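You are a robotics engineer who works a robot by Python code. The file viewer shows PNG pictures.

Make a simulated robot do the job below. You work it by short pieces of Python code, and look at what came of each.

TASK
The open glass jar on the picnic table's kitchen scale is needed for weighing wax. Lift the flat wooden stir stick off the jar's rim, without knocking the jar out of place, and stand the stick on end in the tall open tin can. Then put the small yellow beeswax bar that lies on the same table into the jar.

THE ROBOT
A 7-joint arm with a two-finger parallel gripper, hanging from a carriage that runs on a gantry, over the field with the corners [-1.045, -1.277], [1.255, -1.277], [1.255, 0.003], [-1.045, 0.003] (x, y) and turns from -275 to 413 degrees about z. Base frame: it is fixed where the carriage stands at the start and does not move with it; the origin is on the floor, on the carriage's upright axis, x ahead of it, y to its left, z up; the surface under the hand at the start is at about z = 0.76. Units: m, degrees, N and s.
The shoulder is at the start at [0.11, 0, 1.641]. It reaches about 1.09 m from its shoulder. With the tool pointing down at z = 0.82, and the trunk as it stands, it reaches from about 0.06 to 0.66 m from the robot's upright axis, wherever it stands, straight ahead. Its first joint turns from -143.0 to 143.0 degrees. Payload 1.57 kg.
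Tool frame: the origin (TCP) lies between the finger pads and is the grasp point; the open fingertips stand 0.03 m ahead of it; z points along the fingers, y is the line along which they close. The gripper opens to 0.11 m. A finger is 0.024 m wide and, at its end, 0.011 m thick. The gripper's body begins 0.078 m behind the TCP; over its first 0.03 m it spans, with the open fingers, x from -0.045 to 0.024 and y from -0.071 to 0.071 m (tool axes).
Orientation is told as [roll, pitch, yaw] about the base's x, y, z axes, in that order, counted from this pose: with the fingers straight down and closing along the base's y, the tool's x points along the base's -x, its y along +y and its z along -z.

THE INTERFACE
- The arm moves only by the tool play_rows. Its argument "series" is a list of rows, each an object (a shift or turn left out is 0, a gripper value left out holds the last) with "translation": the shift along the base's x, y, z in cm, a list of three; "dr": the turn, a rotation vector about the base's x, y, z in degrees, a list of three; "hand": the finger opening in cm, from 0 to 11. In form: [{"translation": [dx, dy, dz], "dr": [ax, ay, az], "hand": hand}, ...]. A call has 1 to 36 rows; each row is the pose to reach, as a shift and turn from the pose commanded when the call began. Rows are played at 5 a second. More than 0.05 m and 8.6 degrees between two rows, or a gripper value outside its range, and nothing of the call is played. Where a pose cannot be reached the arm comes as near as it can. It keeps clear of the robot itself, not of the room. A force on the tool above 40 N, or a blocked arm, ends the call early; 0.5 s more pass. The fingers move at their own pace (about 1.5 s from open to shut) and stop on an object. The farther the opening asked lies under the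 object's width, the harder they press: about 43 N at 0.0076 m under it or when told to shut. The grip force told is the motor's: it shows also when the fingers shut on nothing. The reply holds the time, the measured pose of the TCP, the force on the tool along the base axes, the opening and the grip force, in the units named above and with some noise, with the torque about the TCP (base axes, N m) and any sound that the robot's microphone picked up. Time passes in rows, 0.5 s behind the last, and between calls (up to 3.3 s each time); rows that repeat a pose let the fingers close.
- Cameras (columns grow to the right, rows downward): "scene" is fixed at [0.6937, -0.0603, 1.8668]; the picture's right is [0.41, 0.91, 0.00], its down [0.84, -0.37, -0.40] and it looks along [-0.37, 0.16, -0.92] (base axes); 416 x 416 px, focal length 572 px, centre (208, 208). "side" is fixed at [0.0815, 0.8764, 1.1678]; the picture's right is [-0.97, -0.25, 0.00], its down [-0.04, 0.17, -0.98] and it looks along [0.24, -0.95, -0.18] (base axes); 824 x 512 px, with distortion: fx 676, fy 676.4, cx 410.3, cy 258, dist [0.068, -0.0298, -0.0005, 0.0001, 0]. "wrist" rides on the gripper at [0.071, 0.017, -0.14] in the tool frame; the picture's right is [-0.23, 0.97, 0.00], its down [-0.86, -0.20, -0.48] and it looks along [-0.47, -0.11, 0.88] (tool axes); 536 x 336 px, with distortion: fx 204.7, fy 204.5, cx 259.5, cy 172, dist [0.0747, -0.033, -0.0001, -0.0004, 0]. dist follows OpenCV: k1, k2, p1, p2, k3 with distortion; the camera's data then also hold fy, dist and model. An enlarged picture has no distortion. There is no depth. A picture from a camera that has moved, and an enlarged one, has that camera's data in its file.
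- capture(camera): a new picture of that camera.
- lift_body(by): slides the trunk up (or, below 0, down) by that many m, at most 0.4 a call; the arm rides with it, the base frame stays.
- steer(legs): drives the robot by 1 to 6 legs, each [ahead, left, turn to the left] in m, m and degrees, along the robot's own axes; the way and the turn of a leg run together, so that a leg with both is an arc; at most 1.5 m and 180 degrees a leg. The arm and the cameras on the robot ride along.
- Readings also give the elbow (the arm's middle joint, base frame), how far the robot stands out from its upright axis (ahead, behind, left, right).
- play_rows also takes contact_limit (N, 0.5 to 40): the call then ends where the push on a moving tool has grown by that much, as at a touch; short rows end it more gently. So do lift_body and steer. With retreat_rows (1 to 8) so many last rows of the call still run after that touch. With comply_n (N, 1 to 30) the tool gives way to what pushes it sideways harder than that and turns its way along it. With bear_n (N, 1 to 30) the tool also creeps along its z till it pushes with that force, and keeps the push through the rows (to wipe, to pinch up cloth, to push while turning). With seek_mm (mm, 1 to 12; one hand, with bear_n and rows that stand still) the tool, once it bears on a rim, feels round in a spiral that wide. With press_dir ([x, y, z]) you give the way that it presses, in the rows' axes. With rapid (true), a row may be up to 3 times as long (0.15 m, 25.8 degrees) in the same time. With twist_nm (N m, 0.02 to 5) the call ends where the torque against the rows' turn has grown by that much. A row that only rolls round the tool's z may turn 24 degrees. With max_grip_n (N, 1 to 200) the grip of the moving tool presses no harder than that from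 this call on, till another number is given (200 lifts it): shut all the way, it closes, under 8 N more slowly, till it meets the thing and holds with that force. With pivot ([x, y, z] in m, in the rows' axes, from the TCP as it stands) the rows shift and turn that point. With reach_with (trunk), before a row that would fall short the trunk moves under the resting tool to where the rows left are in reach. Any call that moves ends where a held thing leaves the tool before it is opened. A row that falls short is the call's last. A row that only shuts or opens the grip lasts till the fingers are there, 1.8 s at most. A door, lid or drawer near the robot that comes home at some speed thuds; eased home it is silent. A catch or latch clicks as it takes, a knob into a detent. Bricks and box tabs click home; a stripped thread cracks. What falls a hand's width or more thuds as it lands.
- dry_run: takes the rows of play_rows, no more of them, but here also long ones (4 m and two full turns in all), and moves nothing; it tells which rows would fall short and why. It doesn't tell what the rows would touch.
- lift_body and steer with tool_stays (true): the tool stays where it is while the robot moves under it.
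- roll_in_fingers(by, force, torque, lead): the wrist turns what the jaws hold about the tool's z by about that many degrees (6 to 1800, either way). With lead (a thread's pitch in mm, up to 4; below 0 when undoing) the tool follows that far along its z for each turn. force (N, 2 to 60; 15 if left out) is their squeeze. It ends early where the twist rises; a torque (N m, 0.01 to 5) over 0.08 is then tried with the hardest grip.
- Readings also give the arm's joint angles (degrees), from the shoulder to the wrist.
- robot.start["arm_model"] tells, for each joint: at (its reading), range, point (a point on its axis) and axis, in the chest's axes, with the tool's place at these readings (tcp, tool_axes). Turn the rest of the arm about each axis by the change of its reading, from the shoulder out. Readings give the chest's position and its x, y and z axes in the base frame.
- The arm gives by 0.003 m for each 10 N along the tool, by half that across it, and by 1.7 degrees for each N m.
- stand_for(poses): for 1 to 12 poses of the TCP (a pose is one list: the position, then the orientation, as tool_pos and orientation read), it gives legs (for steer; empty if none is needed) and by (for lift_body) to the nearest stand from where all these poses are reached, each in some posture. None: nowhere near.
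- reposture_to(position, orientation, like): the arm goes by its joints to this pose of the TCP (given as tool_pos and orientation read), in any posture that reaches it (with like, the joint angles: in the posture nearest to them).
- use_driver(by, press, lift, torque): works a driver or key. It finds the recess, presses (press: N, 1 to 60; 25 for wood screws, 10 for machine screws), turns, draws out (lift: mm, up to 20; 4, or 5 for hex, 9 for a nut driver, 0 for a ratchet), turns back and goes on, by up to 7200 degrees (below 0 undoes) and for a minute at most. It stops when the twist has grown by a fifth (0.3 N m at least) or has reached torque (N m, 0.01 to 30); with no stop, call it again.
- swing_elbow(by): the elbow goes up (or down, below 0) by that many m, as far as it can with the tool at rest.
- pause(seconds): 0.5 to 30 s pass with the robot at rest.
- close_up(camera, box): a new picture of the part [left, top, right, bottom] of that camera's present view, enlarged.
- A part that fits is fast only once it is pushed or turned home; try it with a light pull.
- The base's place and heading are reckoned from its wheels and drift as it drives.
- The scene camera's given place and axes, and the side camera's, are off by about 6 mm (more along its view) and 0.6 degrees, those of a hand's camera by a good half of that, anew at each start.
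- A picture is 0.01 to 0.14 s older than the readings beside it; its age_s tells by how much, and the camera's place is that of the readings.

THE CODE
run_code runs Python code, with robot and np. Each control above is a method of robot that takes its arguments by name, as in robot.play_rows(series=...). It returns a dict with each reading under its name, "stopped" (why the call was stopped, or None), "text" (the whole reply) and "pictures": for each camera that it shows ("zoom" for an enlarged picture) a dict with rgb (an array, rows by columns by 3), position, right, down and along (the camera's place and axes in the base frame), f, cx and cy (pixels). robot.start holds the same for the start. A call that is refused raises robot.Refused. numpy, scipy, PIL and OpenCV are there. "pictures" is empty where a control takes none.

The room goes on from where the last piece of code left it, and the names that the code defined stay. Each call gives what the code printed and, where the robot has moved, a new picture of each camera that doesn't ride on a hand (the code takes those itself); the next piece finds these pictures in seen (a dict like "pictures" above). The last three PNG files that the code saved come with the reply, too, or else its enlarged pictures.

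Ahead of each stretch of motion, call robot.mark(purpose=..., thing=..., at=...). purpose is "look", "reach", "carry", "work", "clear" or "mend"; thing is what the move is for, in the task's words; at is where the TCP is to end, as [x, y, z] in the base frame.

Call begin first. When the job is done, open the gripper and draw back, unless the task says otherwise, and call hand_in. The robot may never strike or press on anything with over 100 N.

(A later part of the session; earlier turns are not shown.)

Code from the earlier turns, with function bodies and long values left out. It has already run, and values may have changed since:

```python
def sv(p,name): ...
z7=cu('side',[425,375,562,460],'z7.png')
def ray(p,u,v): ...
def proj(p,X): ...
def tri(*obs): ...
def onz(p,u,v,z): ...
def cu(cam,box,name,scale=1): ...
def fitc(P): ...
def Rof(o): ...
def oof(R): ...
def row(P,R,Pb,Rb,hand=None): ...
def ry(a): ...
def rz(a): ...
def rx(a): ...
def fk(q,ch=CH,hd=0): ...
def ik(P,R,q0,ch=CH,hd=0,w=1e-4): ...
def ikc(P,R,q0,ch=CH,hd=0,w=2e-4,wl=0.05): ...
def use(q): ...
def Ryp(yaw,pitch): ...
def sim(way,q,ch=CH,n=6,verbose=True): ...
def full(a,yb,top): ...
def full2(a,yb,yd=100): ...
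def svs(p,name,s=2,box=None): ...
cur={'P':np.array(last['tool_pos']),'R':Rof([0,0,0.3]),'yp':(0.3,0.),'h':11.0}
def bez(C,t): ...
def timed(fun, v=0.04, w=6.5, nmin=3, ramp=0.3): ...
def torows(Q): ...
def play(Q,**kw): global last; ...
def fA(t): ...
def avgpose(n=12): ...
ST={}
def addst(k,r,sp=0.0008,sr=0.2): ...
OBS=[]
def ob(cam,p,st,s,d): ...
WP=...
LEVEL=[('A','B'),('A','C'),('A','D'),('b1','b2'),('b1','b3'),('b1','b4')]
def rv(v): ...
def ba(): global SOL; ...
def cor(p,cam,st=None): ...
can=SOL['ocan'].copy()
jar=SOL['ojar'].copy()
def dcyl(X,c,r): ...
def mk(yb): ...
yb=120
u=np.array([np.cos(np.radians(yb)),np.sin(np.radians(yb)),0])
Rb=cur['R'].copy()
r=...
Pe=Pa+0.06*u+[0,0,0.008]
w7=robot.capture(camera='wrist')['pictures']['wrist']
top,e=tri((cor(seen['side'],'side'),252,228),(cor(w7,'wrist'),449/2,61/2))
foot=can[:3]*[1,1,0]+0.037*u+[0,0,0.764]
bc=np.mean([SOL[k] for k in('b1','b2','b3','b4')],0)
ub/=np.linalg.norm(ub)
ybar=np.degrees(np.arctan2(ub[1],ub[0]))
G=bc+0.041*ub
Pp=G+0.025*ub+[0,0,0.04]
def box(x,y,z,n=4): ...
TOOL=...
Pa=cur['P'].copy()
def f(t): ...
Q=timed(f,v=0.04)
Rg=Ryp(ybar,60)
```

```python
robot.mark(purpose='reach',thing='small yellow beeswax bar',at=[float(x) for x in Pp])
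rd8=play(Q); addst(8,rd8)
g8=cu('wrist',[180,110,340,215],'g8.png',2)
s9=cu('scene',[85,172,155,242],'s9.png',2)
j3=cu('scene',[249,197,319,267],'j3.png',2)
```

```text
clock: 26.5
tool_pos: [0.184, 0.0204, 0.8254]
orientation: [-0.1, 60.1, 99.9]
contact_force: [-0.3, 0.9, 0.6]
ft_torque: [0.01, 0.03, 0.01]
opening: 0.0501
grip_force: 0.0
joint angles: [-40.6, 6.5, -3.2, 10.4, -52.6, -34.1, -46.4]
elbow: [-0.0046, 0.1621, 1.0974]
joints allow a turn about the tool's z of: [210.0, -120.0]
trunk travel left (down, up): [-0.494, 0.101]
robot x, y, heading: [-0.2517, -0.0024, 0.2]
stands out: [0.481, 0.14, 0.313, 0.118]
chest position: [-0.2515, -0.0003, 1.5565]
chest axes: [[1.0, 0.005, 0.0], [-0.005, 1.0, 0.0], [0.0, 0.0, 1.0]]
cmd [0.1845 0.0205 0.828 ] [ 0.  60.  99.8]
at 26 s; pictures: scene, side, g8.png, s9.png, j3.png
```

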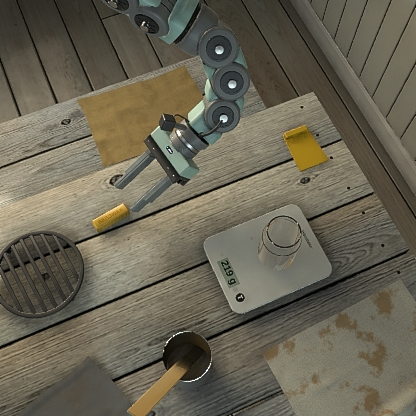

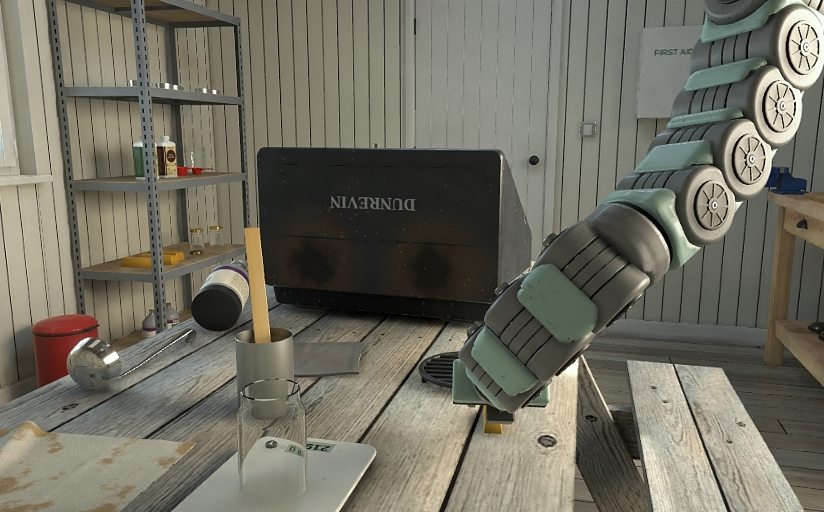

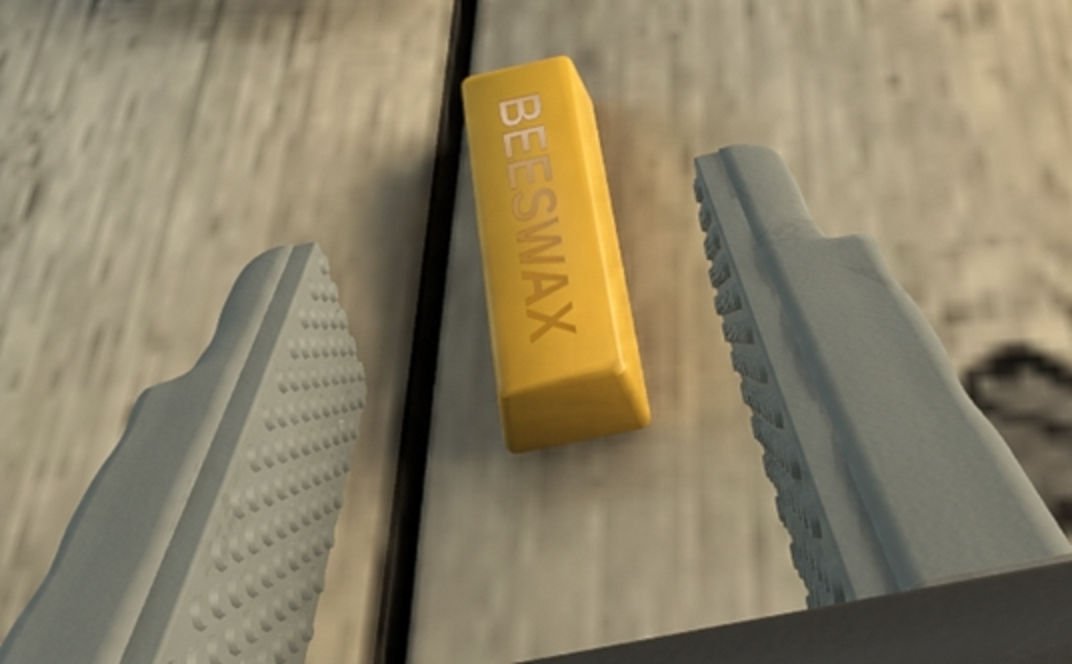

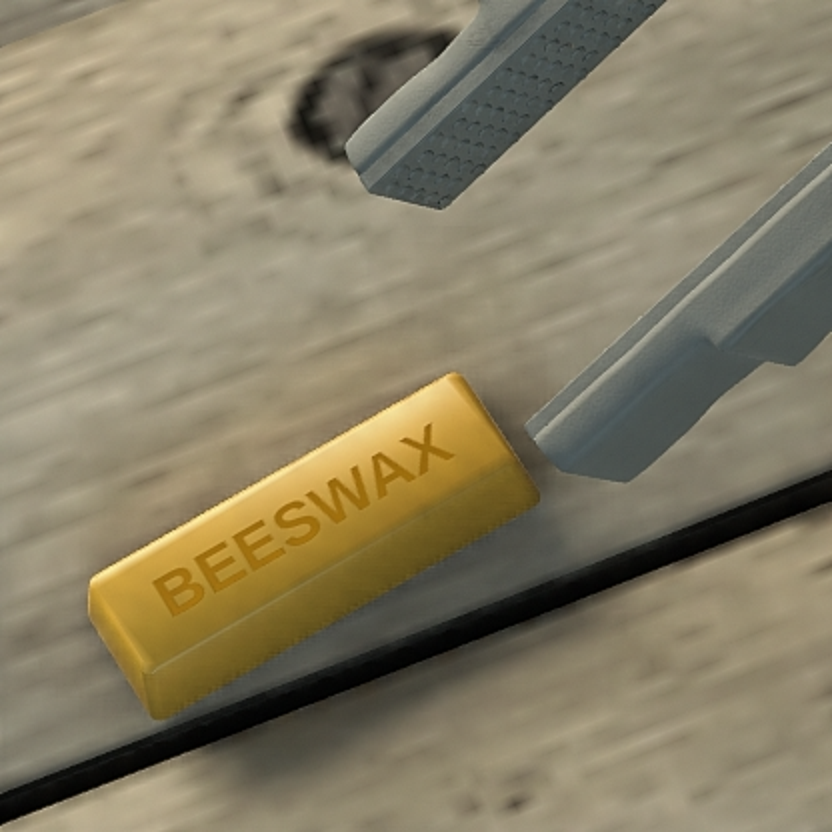

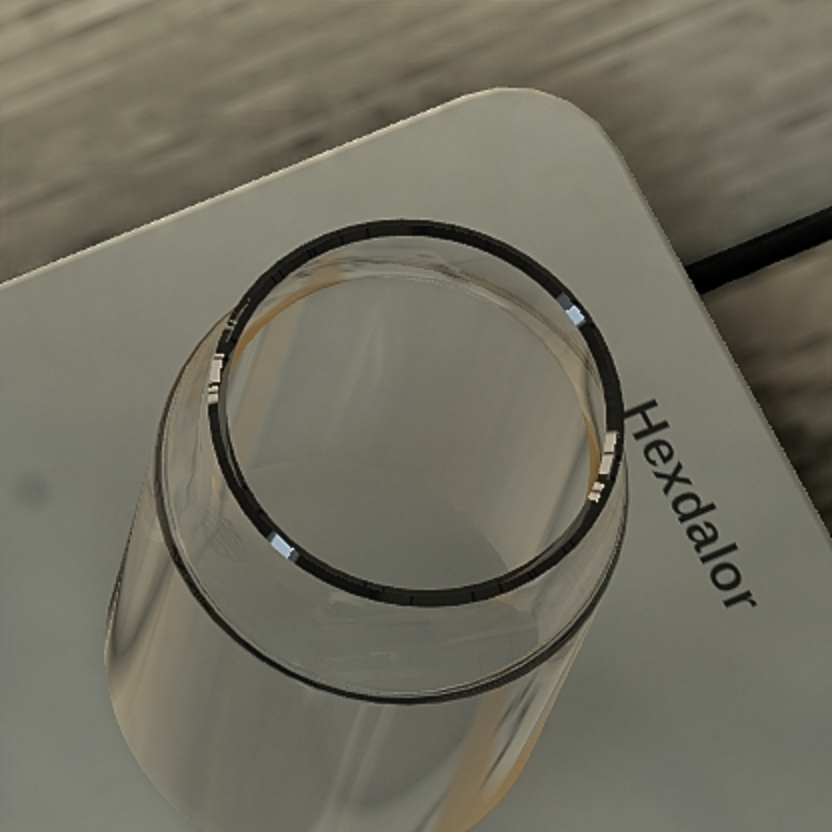

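```python
OBS[:]=[o for o in OBS if not(o[0]=='scene' and isinstance(o[2],str) and o[2][0]=='b') and not(o[0]=='side' and o[2]=='T') and not (o[0]=='wrist' and o[1]==3 and o[2]==('pad',1,1))]
WP.update({'b6':[0.176,-0.008,0.76],'b7':[0.215,-0.081,0.76]}); LEVEL+= [('b5','b6'),('b5','b7')]
ob('wrist',g8,8,2,{('pad',1,-1):(316,242),('pad',1,1):(694,157),'b1':(621,367),'b2':(502,395),'b3':(569,54),'b4':(463,78),'b5':(510,454),'b6':(651,426)})
ob('scene',s9,8,2,{('pad',1,1):(368,193),('pad',-1,1):(443,210),('pad',1,-1):(525,425),'b1':(456,371),'b2':(511,455),'b3':(90,579),'b4':(147,673),'b5':(542,499),'b7':(155,723)})
ob('side',z7,1,1,{'b6':(466,353)})
ba()
bc=np.mean([SOL[k] for k in('b1','b2','b3','b4')],0); ub=SOL['b1']+SOL['b2']-SOL['b3']-SOL['b4']; ub[2]=0; print('top len',np.linalg.norm(ub)/2); ub/=np.linalg.norm(ub); ybar=np.degrees(np.arctan2(ub[1],ub[0])); print(bc,ybar)
print('bottom len',np.linalg.norm(SOL['b5']-SOL['b7']),'w',np.linalg.norm(SOL['b5']-SOL['b6']),'top w',np.linalg.norm(SOL['b1']-SOL['b2']),'near end',((SOL['b5']+SOL['b6'])/2-bc)@ub)
cj=cor(j3,'scene'); print('inner',fitc([onz(cj,a/2,b/2,SOL['ojar'][2]) for a,b in [(405,235),(500,257),(568,315),(607,420),(565,535),(430,589),(297,552),(222,410),(275,283)]]))
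```

```text
rms 1.18 [(('wrist', 3, ('pad', 1, -1)), np.float64(8.0)), (('wrist', 8, ('pad', 1, -1)), np.float64(5.8)), (('scene', 8, 'b2'), np.float64(2.9)), (('wrist', 8, ('pad', 1, 1)), np.float64(2.5)), (('wrist', 3, 'A'), np.float64(2.2))]
scene [-0.004   0.0035  0.0037  0.0033  0.0135 -0.0122]
side [-0.0009 -0.0011 -0.0021 -0.0018  0.0004  0.0007]
wrist [ 0.0013 -0.0011  0.004   0.0004  0.0007  0.0014]
('st', 1) [-0.0017 -0.0021  0.0001  0.     -0.0021  0.0019]
('st', 2) [0.0004 0.0001 0.0005 0.0024 0.0012 0.0015]
('st', 3) [ 0.0003  0.0002 -0.     -0.0021  0.0015 -0.0013]
('st', 4) [-0.0004 -0.0007 -0.0001  0.0022  0.0033 -0.0003]
('st', 5) [ 0. -0.  0.  0.  0. -0.]
('st', 8) [-0.0002  0.0005 -0.0003 -0.0007  0.0009 -0.0005]
pad [0.0118 0.0009 0.0296]
scr [ 0.0065  0.0182 -0.072 ]
A [0.2553 0.2216 0.898 ]
B [0.2555 0.2449 0.898 ]
C [0.5541 0.2202 0.8982]
D [0.5549 0.2434 0.8979]
T [0.4599 0.126  0.7797]
ojar [0.4052 0.2322 0.8941 0.032 ]
ocan [ 0.5358 -0.0149  0.8731  0.0415]
b1 [ 0.1798 -0.0106  0.7757]
b2 [ 0.1996 -0.0067  0.7756]
b3 [ 0.1916 -0.0819  0.7755]
b4 [ 0.2123 -0.0786  0.7754]
b5 [ 0.2017 -0.004   0.7602]
b6 [ 0.1769 -0.0079  0.7604]
b7 [ 0.2148 -0.0807  0.7602]
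top len 0.07270478414057191
[ 0.1958 -0.0445  0.7756] 99.67244760056032
bottom len 0.07788124803611435 w 0.025113920424309134 top w 0.020145052261560194 near end 0.03905636031321562
inner (array([0.405 , 0.2321]), np.float64(0.0296), array([-0.0001,  0.0002, -0.0001,  0.0001,  0.0002, -0.0006,  0.0004, -0.    , -0.0001]))
at 26 s; pictures: none, as the robot has not moved
```

```python
cur['P']=cur['P']+[-0.0004,0,-0.0027]
Pa=cur['P'].copy(); G=bc+0.0453*ub; G[2]=0.7872; y0=oof(cur['R'])[2]
def f(t):
    s=bez([[*Pa,y0,60],[*(G+0.006*ub+[0,0,0.018]),ybar,63],[*G,ybar,63]],t)
    return s[:3],Ryp(s[3],s[4]),5-t
Q=timed(f,v=0.012); Q=[(P,R,4.0) for P,R,_ in Q]
d=robot.dry_run(series=torows(Q))['text']; print(len(Q),d)
if d.startswith('every'):
    robot.mark(purpose='reach',thing='small yellow beeswax bar',at=[float(x) for x in G])
    rd9=play(Q,contact_limit=6); addst(9,rd9)
    g9=cu('wrist',[180,85,340,190],'g9.png',2)
    s10=cu('scene',[85,172,155,242],'s10.png',2)
    P9,R9=ST[9][:2]
    for k in('b1','b2','b3','b4','b5','b6'): print(k,R9.T@(SOL[k]-P9),proj(cor(g9,'wrist'),SOL[k])*2)
```

```text
6 would fall short: row 4, 5, 6 (row 4: the arm can't take that pose from this posture; short by 0.005 m and 0.0 degrees; the last pose is in reach with the trunk moved by -0.05 m; with reach_with the robot looks for a place from which the rows are in reach)
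at 26 s; pictures: scene, side
```

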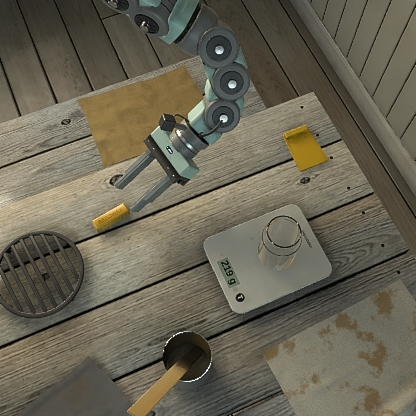

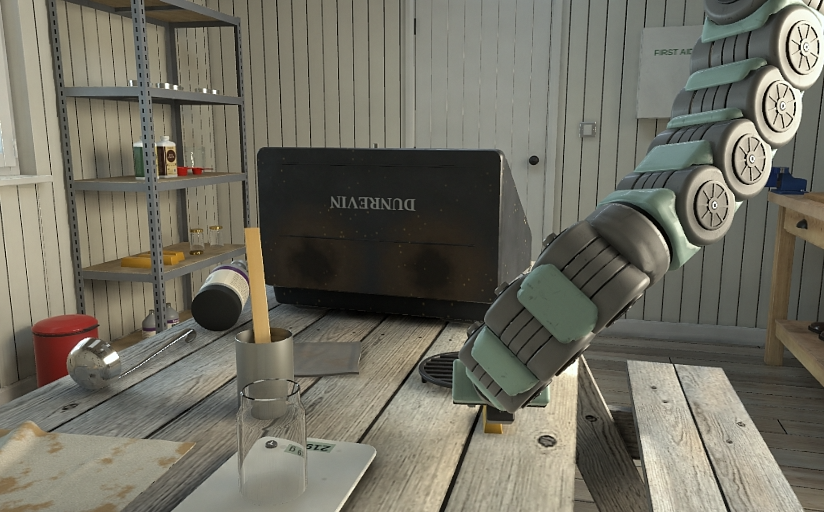

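```python
jar=SOL['ojar'].copy()
for dz in (0,0.025):
  for b in (60,63):
    ext=[(G+[0,0,dz],Ryp(ybar,b),None),(G+[0,0,0.06+dz],Ryp(ybar,b),None),(np.array([0.3,0.11,0.95+dz]),Ryp(ybar,30),None),(np.array([0.405,0.232,1.0+dz]),Ryp(ybar,-15),None),(np.array([0.405,0.232,0.89+dz]),Ryp(ybar,0),None),(np.array([0.405,0.232,1.02+dz]),Ryp(ybar,0),None)]
    print(dz,b,robot.dry_run(series=torows(ext))['text'])
def barpts(Pg,Rg):
    v=np.array([-ub[1],ub[0],0]); out=[]
    for hl,hw,z in((0.039,0.0126,0.7602),(0.0364,0.0101,0.7756)):
        for a in np.linspace(-1,1,40):
            for s in(-1,1): X=bc+a*hl*ub+s*hw*v; X[2]=z; out.append(Rg.T@(X-Pg))
    return np.array(out)
def fingpts(op): return np.array([[sx*0.012,sy*(op/2+(0.011 if z>-0.004 else 0.016)),z] for sx in(-1,1) for sy in(-1,1) for z in np.linspace(-0.05,0.03,60)])
def clr(X):
    r=np.linalg.norm(X[:,:2]-jar[:2],axis=1); h=X[:,2]-jar[2]
    return np.where(h>0,np.hypot(np.maximum(0.0296-r,0),h),np.interp(-h,[0,0.016,0.03],[0.0296,0.0296,0.0345])-r).min()
for b in (60,63):
  BT=barpts(G,Ryp(ybar,b))
  for h in (0.10,0.08,0.06,0.04,0.02,0.005):
    out=[]
    for tilt in (0,-4,-8,-14):
        R=Ryp(ybar,tilt); best=max((clr(jar[:3]+[0,0,h]+o*ub+np.vstack([BT,fingpts(0.025)])@R.T),o) for o in np.arange(-0.02,0.02,0.0005)); out.append((tilt,round(best[0]*1000,1).item(),round(best[1]*1000,1).item()))
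    print(b,h,out,'low',round((jar[2]+h+(BT@Ryp(ybar,0).T)[:,2].min()),3))
```

```text
0 60 every row is in reach
0 63 would fall short: row 1 (row 1: the arm can't take that pose from this posture; short by 0.013 m and 1.0 degrees; another posture of the arm reaches the last pose; with reach_with the robot looks for a place from which the rows are in reach)
0.025 60 every row is in reach
0.025 63 every row is in reach
60 0.1 [(0, 21.7, 19.0), (-4, 21.0, 12.5), (-8, 20.7, 6.5), (-14, 20.5, -2.5)] low 0.908
60 0.08 [(0, 14.8, 19.5), (-4, 15.2, 15.0), (-8, 15.1, 9.5), (-14, 15.2, 1.5)] low 0.888
60 0.06 [(0, 11.2, 15.5), (-4, 12.1, 10.0), (-8, 13.0, 5.0), (-14, 14.0, -2.0)] low 0.868
60 0.04 [(0, 8.7, 7.5), (-4, 10.1, 3.5), (-8, 10.0, 1.0), (-14, 9.6, -1.5)] low 0.848
60 0.02 [(0, 2.7, 1.0), (-4, 3.0, -1.5), (-8, 2.9, -3.5), (-14, 2.6, -6.0)] low 0.828
60 0.005 [(0, 2.7, 1.0), (-4, 2.9, -1.0), (-8, 2.6, -2.0), (-14, 1.9, -3.5)] low 0.813
63 0.1 [(0, 21.2, 14.0), (-4, 20.7, 8.0), (-8, 20.5, 2.0), (-14, 20.7, -7.5)] low 0.907
63 0.08 [(0, 15.2, 16.5), (-4, 15.2, 11.0), (-8, 15.2, 5.5), (-14, 15.3, -3.0)] low 0.887
63 0.06 [(0, 12.0, 11.5), (-4, 12.8, 6.5), (-8, 13.6, 1.5), (-14, 14.4, -5.5)] low 0.867
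63 0.04 [(0, 9.7, 4.5), (-4, 10.3, 1.5), (-8, 9.8, 0.0), (-14, 9.4, -3.0)] low 0.847
63 0.02 [(0, 3.2, 0.0), (-4, 3.0, -1.5), (-8, 2.9, -3.5), (-14, 2.6, -6.0)] low 0.827
63 0.005 [(0, 3.2, 0.0), (-4, 2.9, -1.0), (-8, 2.6, -2.0), (-14, 1.9, -3.5)] low 0.812
at 26 s; pictures: scene, side
```

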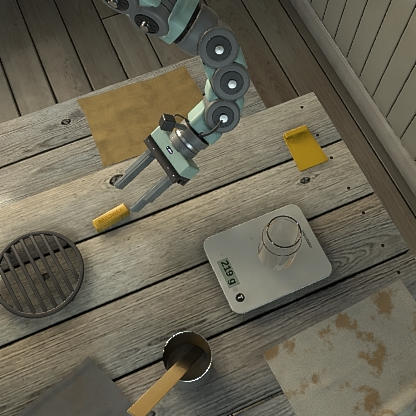

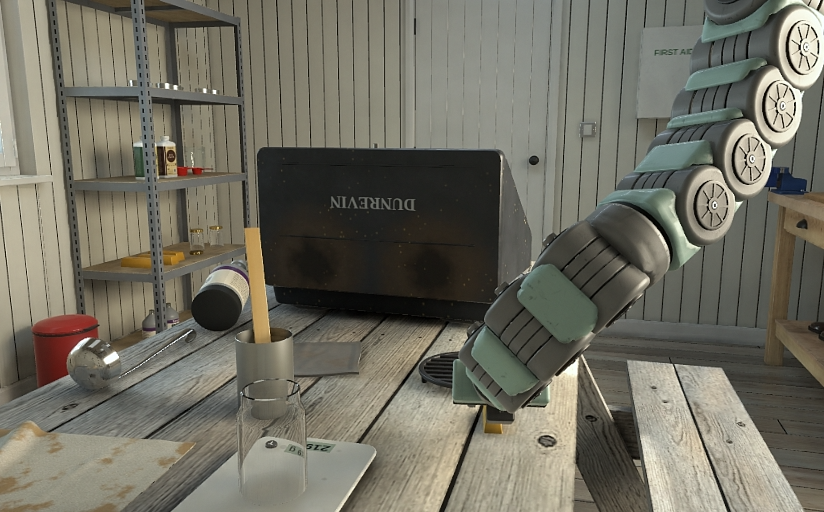

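```python
G=bc+0.0449*ub; G[2]=0.7874
robot.mark(purpose='reach',thing='small yellow beeswax bar',at=[float(x) for x in G])
r=robot.lift_body(by=-0.024); print(r['text'])
dzc=r['chest position'][2]-rd8['chest position'][2]
cur['P']=0.6*(cur['P']+[0,0,dzc])+0.4*np.array(r['tool_pos']); print(cur['P'],dzc)
Pa=cur['P'].copy()
def f(t):
    s=bez([[*Pa,y0,60],[*G,ybar,62]],t)
    return s[:3],Ryp(s[3],s[4]),4.0
Q=timed(f,v=0.007)
d=robot.dry_run(series=torows(Q))['text']; print(len(Q),d)
if d.startswith('every'):
    rd9=play(Q,contact_limit=6); addst(9,rd9)
    g9=cu('wrist',[180,85,340,190],'g9.png',2)
    s10=cu('scene',[85,172,155,242],'s10.png',2)
    P9,R9=ST[9][:2]
    for k in('b1','b2','b3','b4','b5','b6'): print(k,R9.T@(SOL[k]-P9),proj(cor(g9,'wrist'),SOL[k])*2)
```

```text
clock: 27.5
tool_pos: [0.1842, 0.0212, 0.802]
orientation: [0.0, 60.1, 99.9]
contact_force: [0.3, -0.3, 0.7]
ft_torque: [0.0, 0.01, 0.0]
opening: 0.0501
grip_force: 0.0
joint angles: [-40.5, 6.5, -3.3, 10.5, -52.6, -34.1, -46.4]
elbow: [0.0006, 0.1602, 1.0772]
trunk travel left (down, up): [-0.47, 0.125]
robot x, y, heading: [-0.2517, -0.0024, 0.2]
stands out: [0.481, 0.14, 0.314, 0.118]
chest position: [-0.2507, -0.001, 1.534]
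chest axes: [[1.0, 0.0049, 0.0001], [-0.0049, 1.0, 0.0], [-0.0001, 0.0, 1.0]]
[0.1841 0.0208 0.8025] -0.022499999999999964
6 every row is in reach
clock: 29.2
tool_pos: [0.1872, 0.0001, 0.7884]
orientation: [-0.6, 62.0, 99.0]
contact_force: [-0.1, 0.5, -1.5]
ft_torque: [0.01, 0.02, 0.0]
opening: 0.0399
grip_force: 0.0
joint angles: [-39.6, 8.0, -2.3, 7.1, -51.7, -32.3, -40.4]
elbow: [0.0169, 0.1627, 1.073]
joints allow a turn about the tool's z of: [210.0, -130.0]
trunk travel left (down, up): [-0.47, 0.125]
robot x, y, heading: [-0.2517, -0.0024, 0.2]
stands out: [0.485, 0.14, 0.298, 0.118]
chest position: [-0.2508, -0.001, 1.534]
chest axes: [[1.0, 0.005, 0.0], [-0.005, 1.0, 0.0], [0.0, 0.0, 1.0]]
cmd [ 0.1883 -0.0002  0.7874] [ 0.  62.  99.7]
b1 [-0.0068  0.0091  0.0142] [[611.0939 513.6297]]
b2 [-0.0073 -0.011   0.0138] [[459.9608 550.0915]]
b3 [0.027  0.0093 0.0781] [[547.3552 145.7879]]
b4 [ 0.0269 -0.0116  0.0783] [[420.7138 176.7303]]
b5 [-0.0219 -0.0135  0.0189] [[471.6119 625.8127]]
b6 [-0.0218  0.0116  0.0186] [[649.6333 590.1221]]
at 29 s; pictures: scene, side, g9.png, s10.png
```

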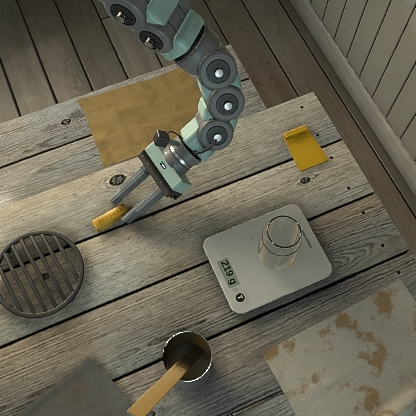

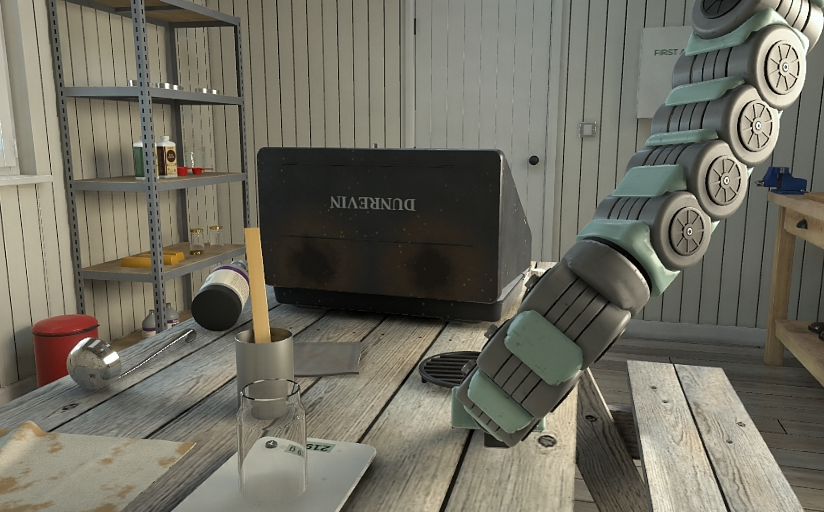

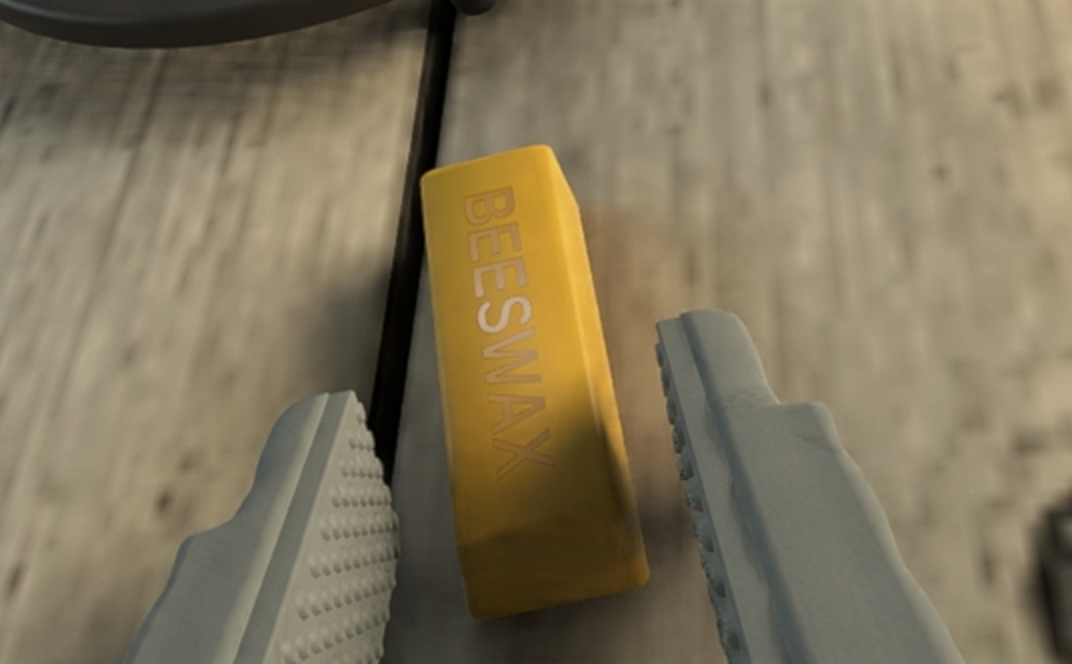

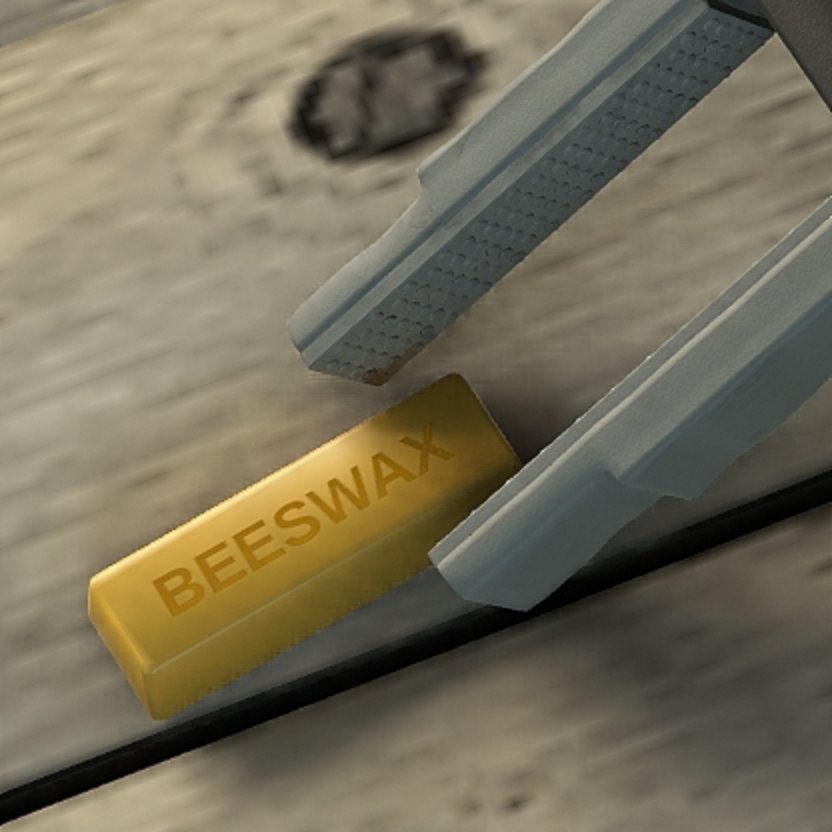

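```python
rd10=play([(cur['P'],cur['R'],0.0)],max_grip_n=22); addst(10,rd10)
g10=cu('wrist',[180,85,340,190],'g10.png',2)
s11=cu('scene',[85,172,155,242],'s11.png',2)
```

```text
clock: 30.7
tool_pos: [0.1874, 0.0015, 0.787]
orientation: [-0.4, 62.1, 99.2]
contact_force: [0.5, 0.6, 0.2]
mean force: [-0.03, 0.03, -0.2]
ft_torque: [0.02, 0.02, 0.0]
opening: 0.0231
grip_force: 20.2
joint angles: [-39.6, 8.2, -2.3, 6.7, -51.7, -32.1, -39.7]
elbow: [0.0182, 0.1636, 1.0763]
joints allow a turn about the tool's z of: [210.0, -130.0]
trunk travel left (down, up): [-0.47, 0.125]
robot x, y, heading: [-0.2517, -0.0024, 0.2]
stands out: [0.485, 0.14, 0.299, 0.118]
chest position: [-0.2508, -0.001, 1.534]
chest axes: [[1.0, 0.005, 0.0], [-0.005, 1.0, 0.0], [0.0, 0.0, 1.0]]
cmd [ 0.1883 -0.0002  0.7874] [ 0.  62.  99.7]
at 31 s; pictures: scene, side, g10.png, s11.png
```

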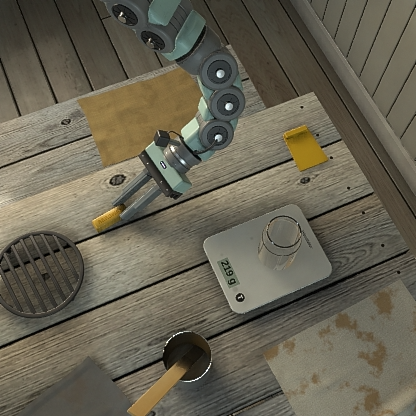

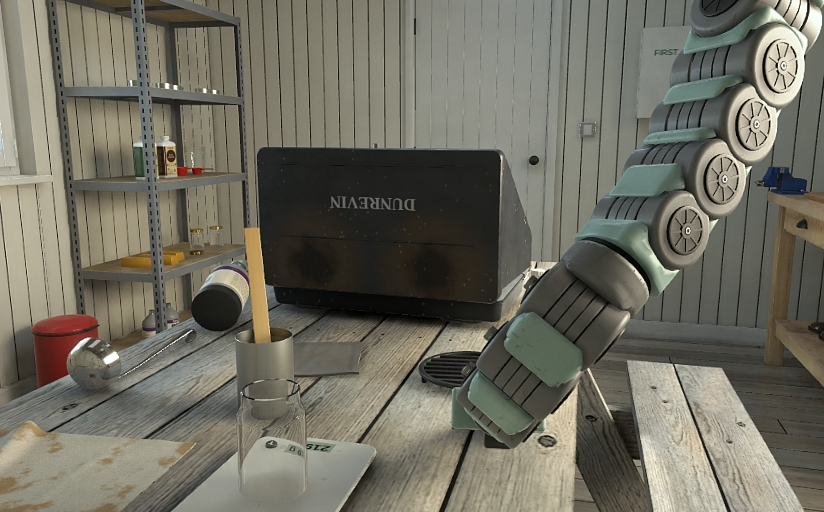

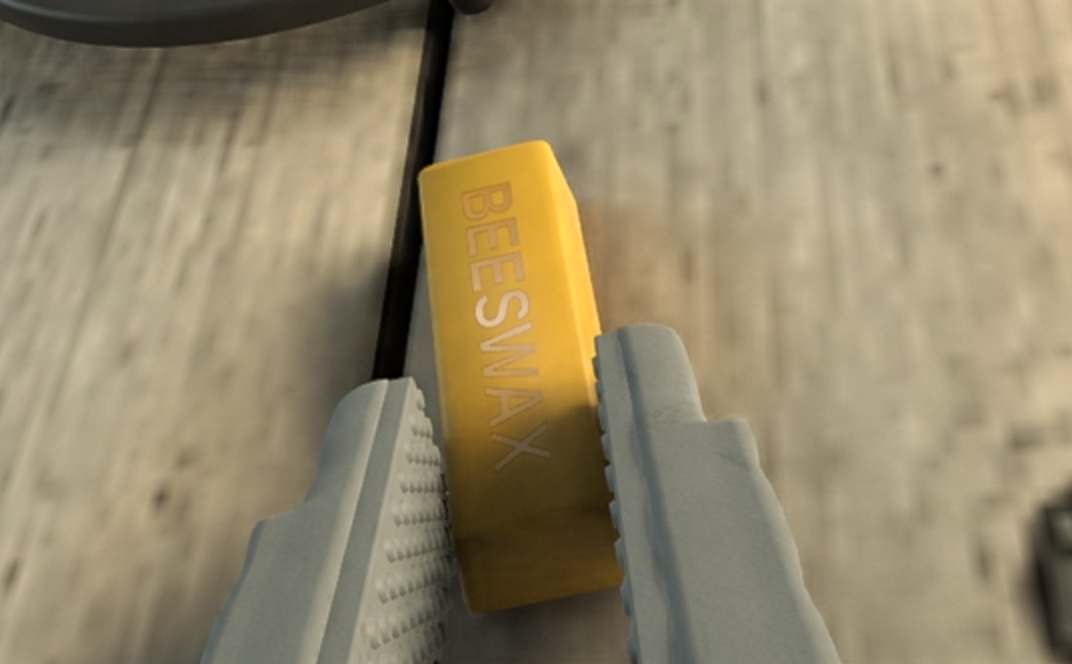

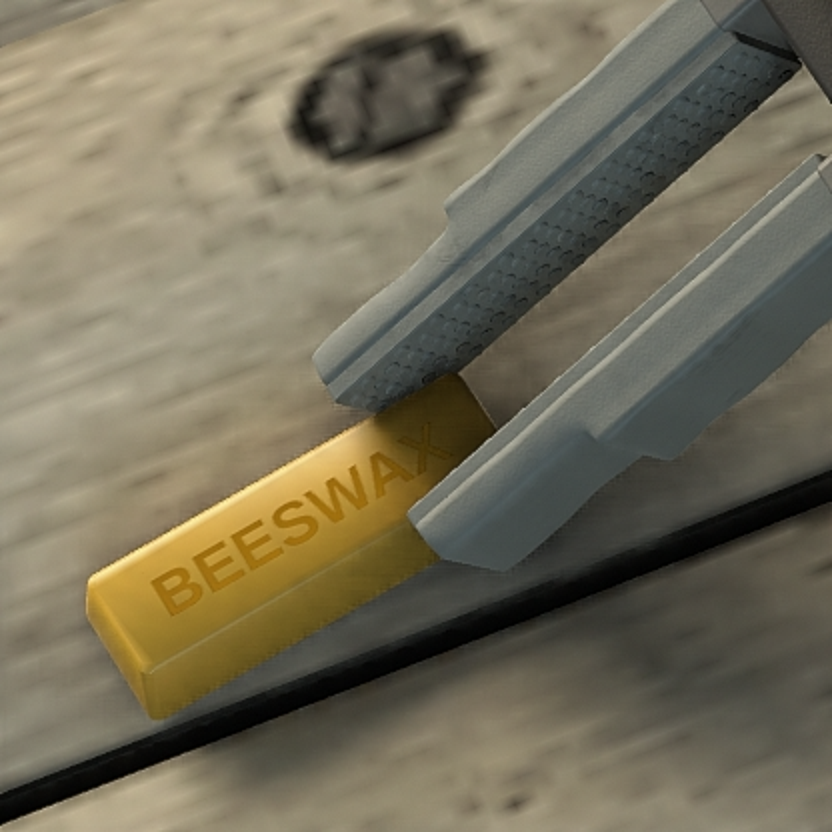

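```python
BT=barpts(np.array([0.1879,0.0006,0.7878]),Ryp(ybar,62))
Pa=cur['P'].copy(); Pj=jar[:3]+[0,0,0.112]+0.004*ub
def f(t):
    s=bez([[*Pa,ybar,62],[*(Pa+[0,0,0.09]),ybar,62],[0.27,0.09,0.99,ybar,35],[0.37,0.195,1.025,ybar,0],[*Pj,ybar,-8]],t)
    return s[:3],Ryp(s[3],s[4]),None
Q=timed(f,v=0.032,w=6)
print([round(dcyl(P+np.vstack([BT,TOOL])@R.T,jar,0.038),3).item() for P,R,_ in Q])
d=robot.dry_run(series=torows(Q+[(jar[:3]+[0,0,0.004],Ryp(ybar,0),None)]))['text']; print(len(Q),d)
if d.startswith('every'):
    robot.mark(purpose='carry',thing='small yellow beeswax bar',at=[float(x) for x in Pj])
    rd11=play(Q); addst(11,rd11)
    g11=cu('wrist',[180,95,340,200],'g11.png',2)
    f11=cu('side',[160,270,385,410],'f11.png')
    s12=cu('scene',[235,180,335,280],'s12.png',2)
```

```text
[0.151, 0.15, 0.148, 0.143, 0.134, 0.122, 0.115, 0.107, 0.105, 0.113, 0.108, 0.09, 0.08, 0.062, 0.039, 0.028, 0.027, 0.026, 0.024, 0.023]
20 every row is in reach
clock: 35.2
tool_pos: [0.4056, 0.237, 1.0067]
orientation: [-0.1, -8.1, 99.6]
contact_force: [0.2, -0.7, -0.7]
ft_torque: [-0.01, 0.04, 0.01]
opening: 0.0231
grip_force: 21.4
joint angles: [20.9, 15.2, -28.7, 10.8, -29.0, -33.7, -79.7]
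elbow: [0.207, 0.1209, 1.2837]
joints allow a turn about the tool's z of: [250.0, -100.0]
trunk travel left (down, up): [-0.47, 0.125]
robot x, y, heading: [-0.2517, -0.0024, 0.2]
stands out: [0.725, 0.14, 0.27, 0.118]
chest position: [-0.2515, -0.0001, 1.5331]
chest axes: [[1.0, 0.005, -0.0001], [-0.005, 1.0, 0.0], [0.0001, 0.0, 1.0]]
cmd [0.4045 0.2362 1.0061] [-0.  -8.  99.7]
at 35 s; pictures: scene, side, g11.png, f11.png, s12.png
```

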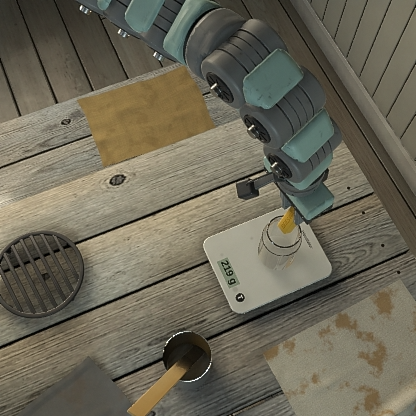

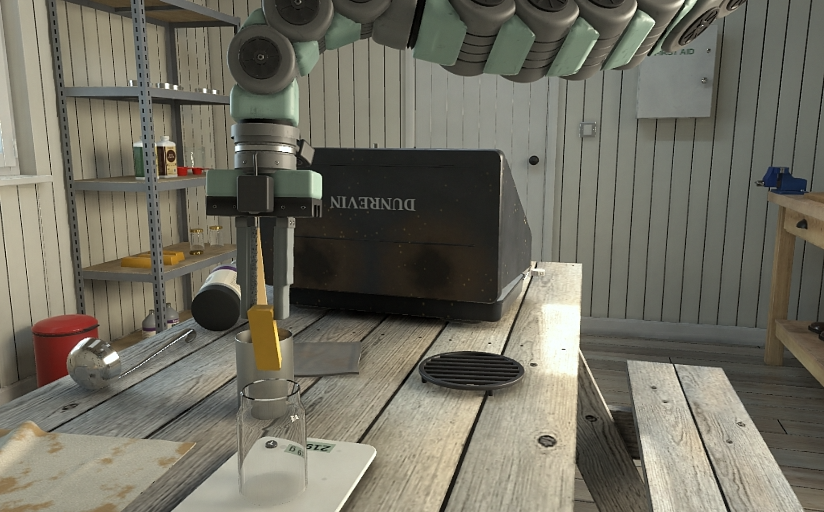

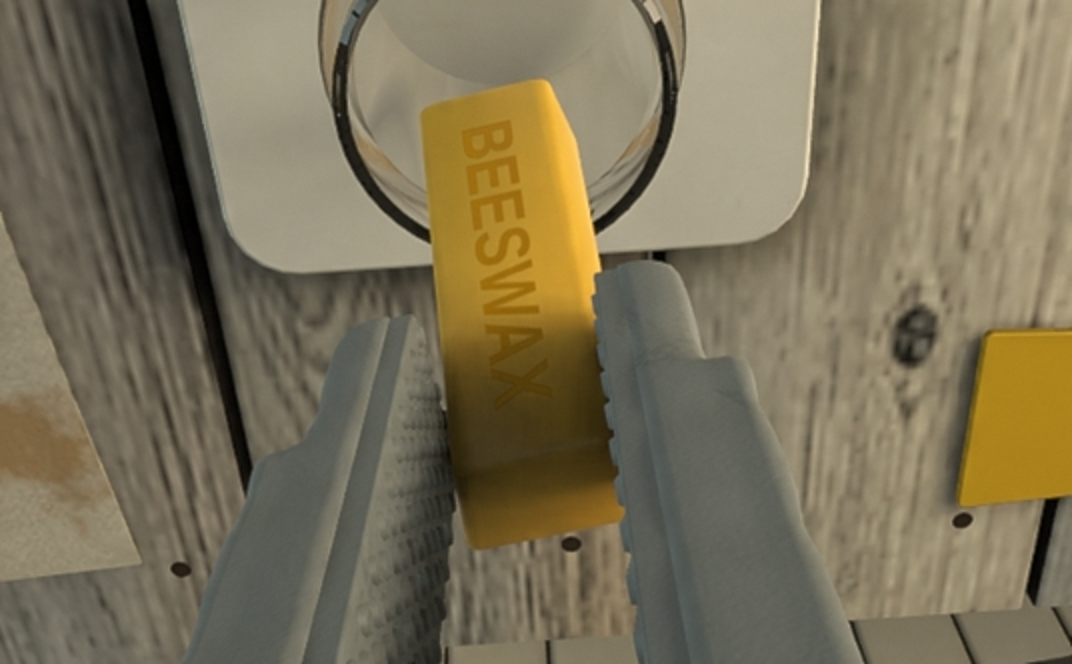

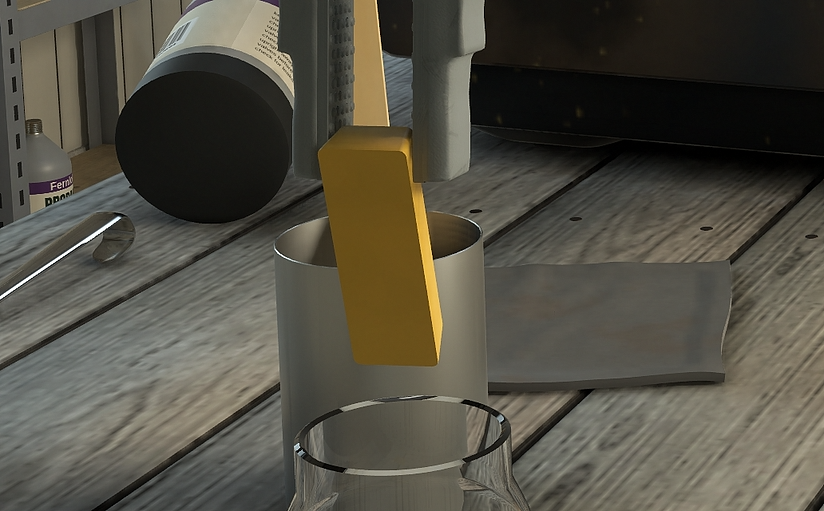

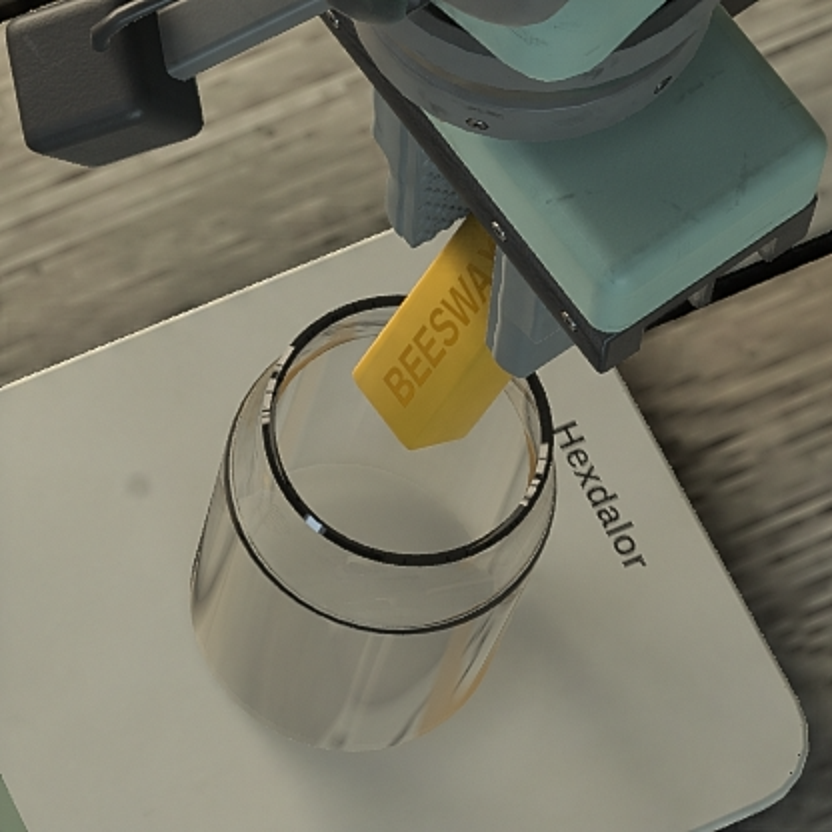

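```python
ob('wrist',g11,11,2,{('pad',1,-1):(413,314),('pad',1,1):(597,273),'ojar':[(354,5),(336,50),(332,100),(345,160),(380,209),(428,241),(597,233),(645,188),(671,135),(678,80),(664,20)]})
ob('scene',s12,11,2,{('pad',1,1):(413,247)})
import io,contextlib
def qba(*keys):
    with contextlib.redirect_stdout(io.StringIO()) as o: ba()
    print(o.getvalue().split('\n')[0]); [print(k,SOL[k]) for k in keys]
qba('ojar',('st',11),'wrist')
jar=SOL['ojar'].copy(); Ptrue=ST[11][0]+SOL[('st',11)][:3]; off=Ptrue-cur['P']; print('off',off)
assert np.linalg.norm(off)<0.004
Pa=cur['P'].copy(); Pe=jar[:3]+[0,0,0.037]-0.0003*ub-off
def f(t):
    s=bez([[*Pa,-8],[*(jar[:3]+[0,0,0.068]+0.004*ub-off),-7],[*Pe,-2]],t)
    return s[:3],Ryp(ybar,s[3]),None
Q=timed(f,v=0.014); print([round(clr(P+off+np.vstack([BT,fingpts(0.0235)])@R.T)*1000,1).item() for P,R,_ in Q])
robot.mark(purpose='carry',thing='small yellow beeswax bar',at=[float(x) for x in jar[:3]+[0,0,0.002]])
rd12=play(Q); addst(12,rd12)
g12=cu('wrist',[180,95,340,200],'g12.png',2)
f12=cu('side',[203,340,340,425],'f12.png')
s13=cu('scene',[249,197,319,267],'s13.png',2)
```

```text
rms 1.47 [(('wrist', 11, ('pad', 1, 1)), np.float64(8.6)), (('wrist', 8, ('pad', 1, -1)), np.float64(7.2)), (('wrist', 3, ('pad', 1, -1)), np.float64(6.8)), (('wrist', 11, ('pad', 1, -1)), np.float64(6.6)), (('wrist', 8, ('pad', 1, 1)), np.float64(3.6))]
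ojar [0.4053 0.2323 0.8941 0.032 ]
('st', 11) [-0.0001 -0.0004  0.0002  0.0019 -0.0014  0.0002]
wrist [ 0.0009 -0.0011  0.0039 -0.0001  0.0014  0.0013]
off [0.001  0.0004 0.0008]
[26.2, 20.2, 13.8, 10.4, 9.5, 10.4, 8.0, 7.1]
clock: 37.2
tool_pos: [0.4043, 0.2303, 0.9291]
orientation: [-0.1, -2.0, 99.5]
contact_force: [-0.1, 0.4, -0.9]
ft_torque: [0.0, 0.03, -0.01]
opening: 0.0231
grip_force: 20.3
joint angles: [15.7, 17.2, -23.7, 6.0, -25.2, -28.5, -72.6]
elbow: [0.2189, 0.1225, 1.2637]
joints allow a turn about the tool's z of: [250.0, -100.0]
trunk travel left (down, up): [-0.47, 0.125]
robot x, y, heading: [-0.2517, -0.0024, 0.2]
stands out: [0.723, 0.14, 0.281, 0.118]
chest position: [-0.2514, -0.0002, 1.5331]
chest axes: [[1.0, 0.005, -0.0001], [-0.005, 1.0, 0.0], [0.0001, 0.0, 1.0]]
cmd [0.4043 0.2316 0.9304] [ 0.  -2.  99.7]
at 37 s; pictures: scene, side, g12.png, f12.png, s13.png
```

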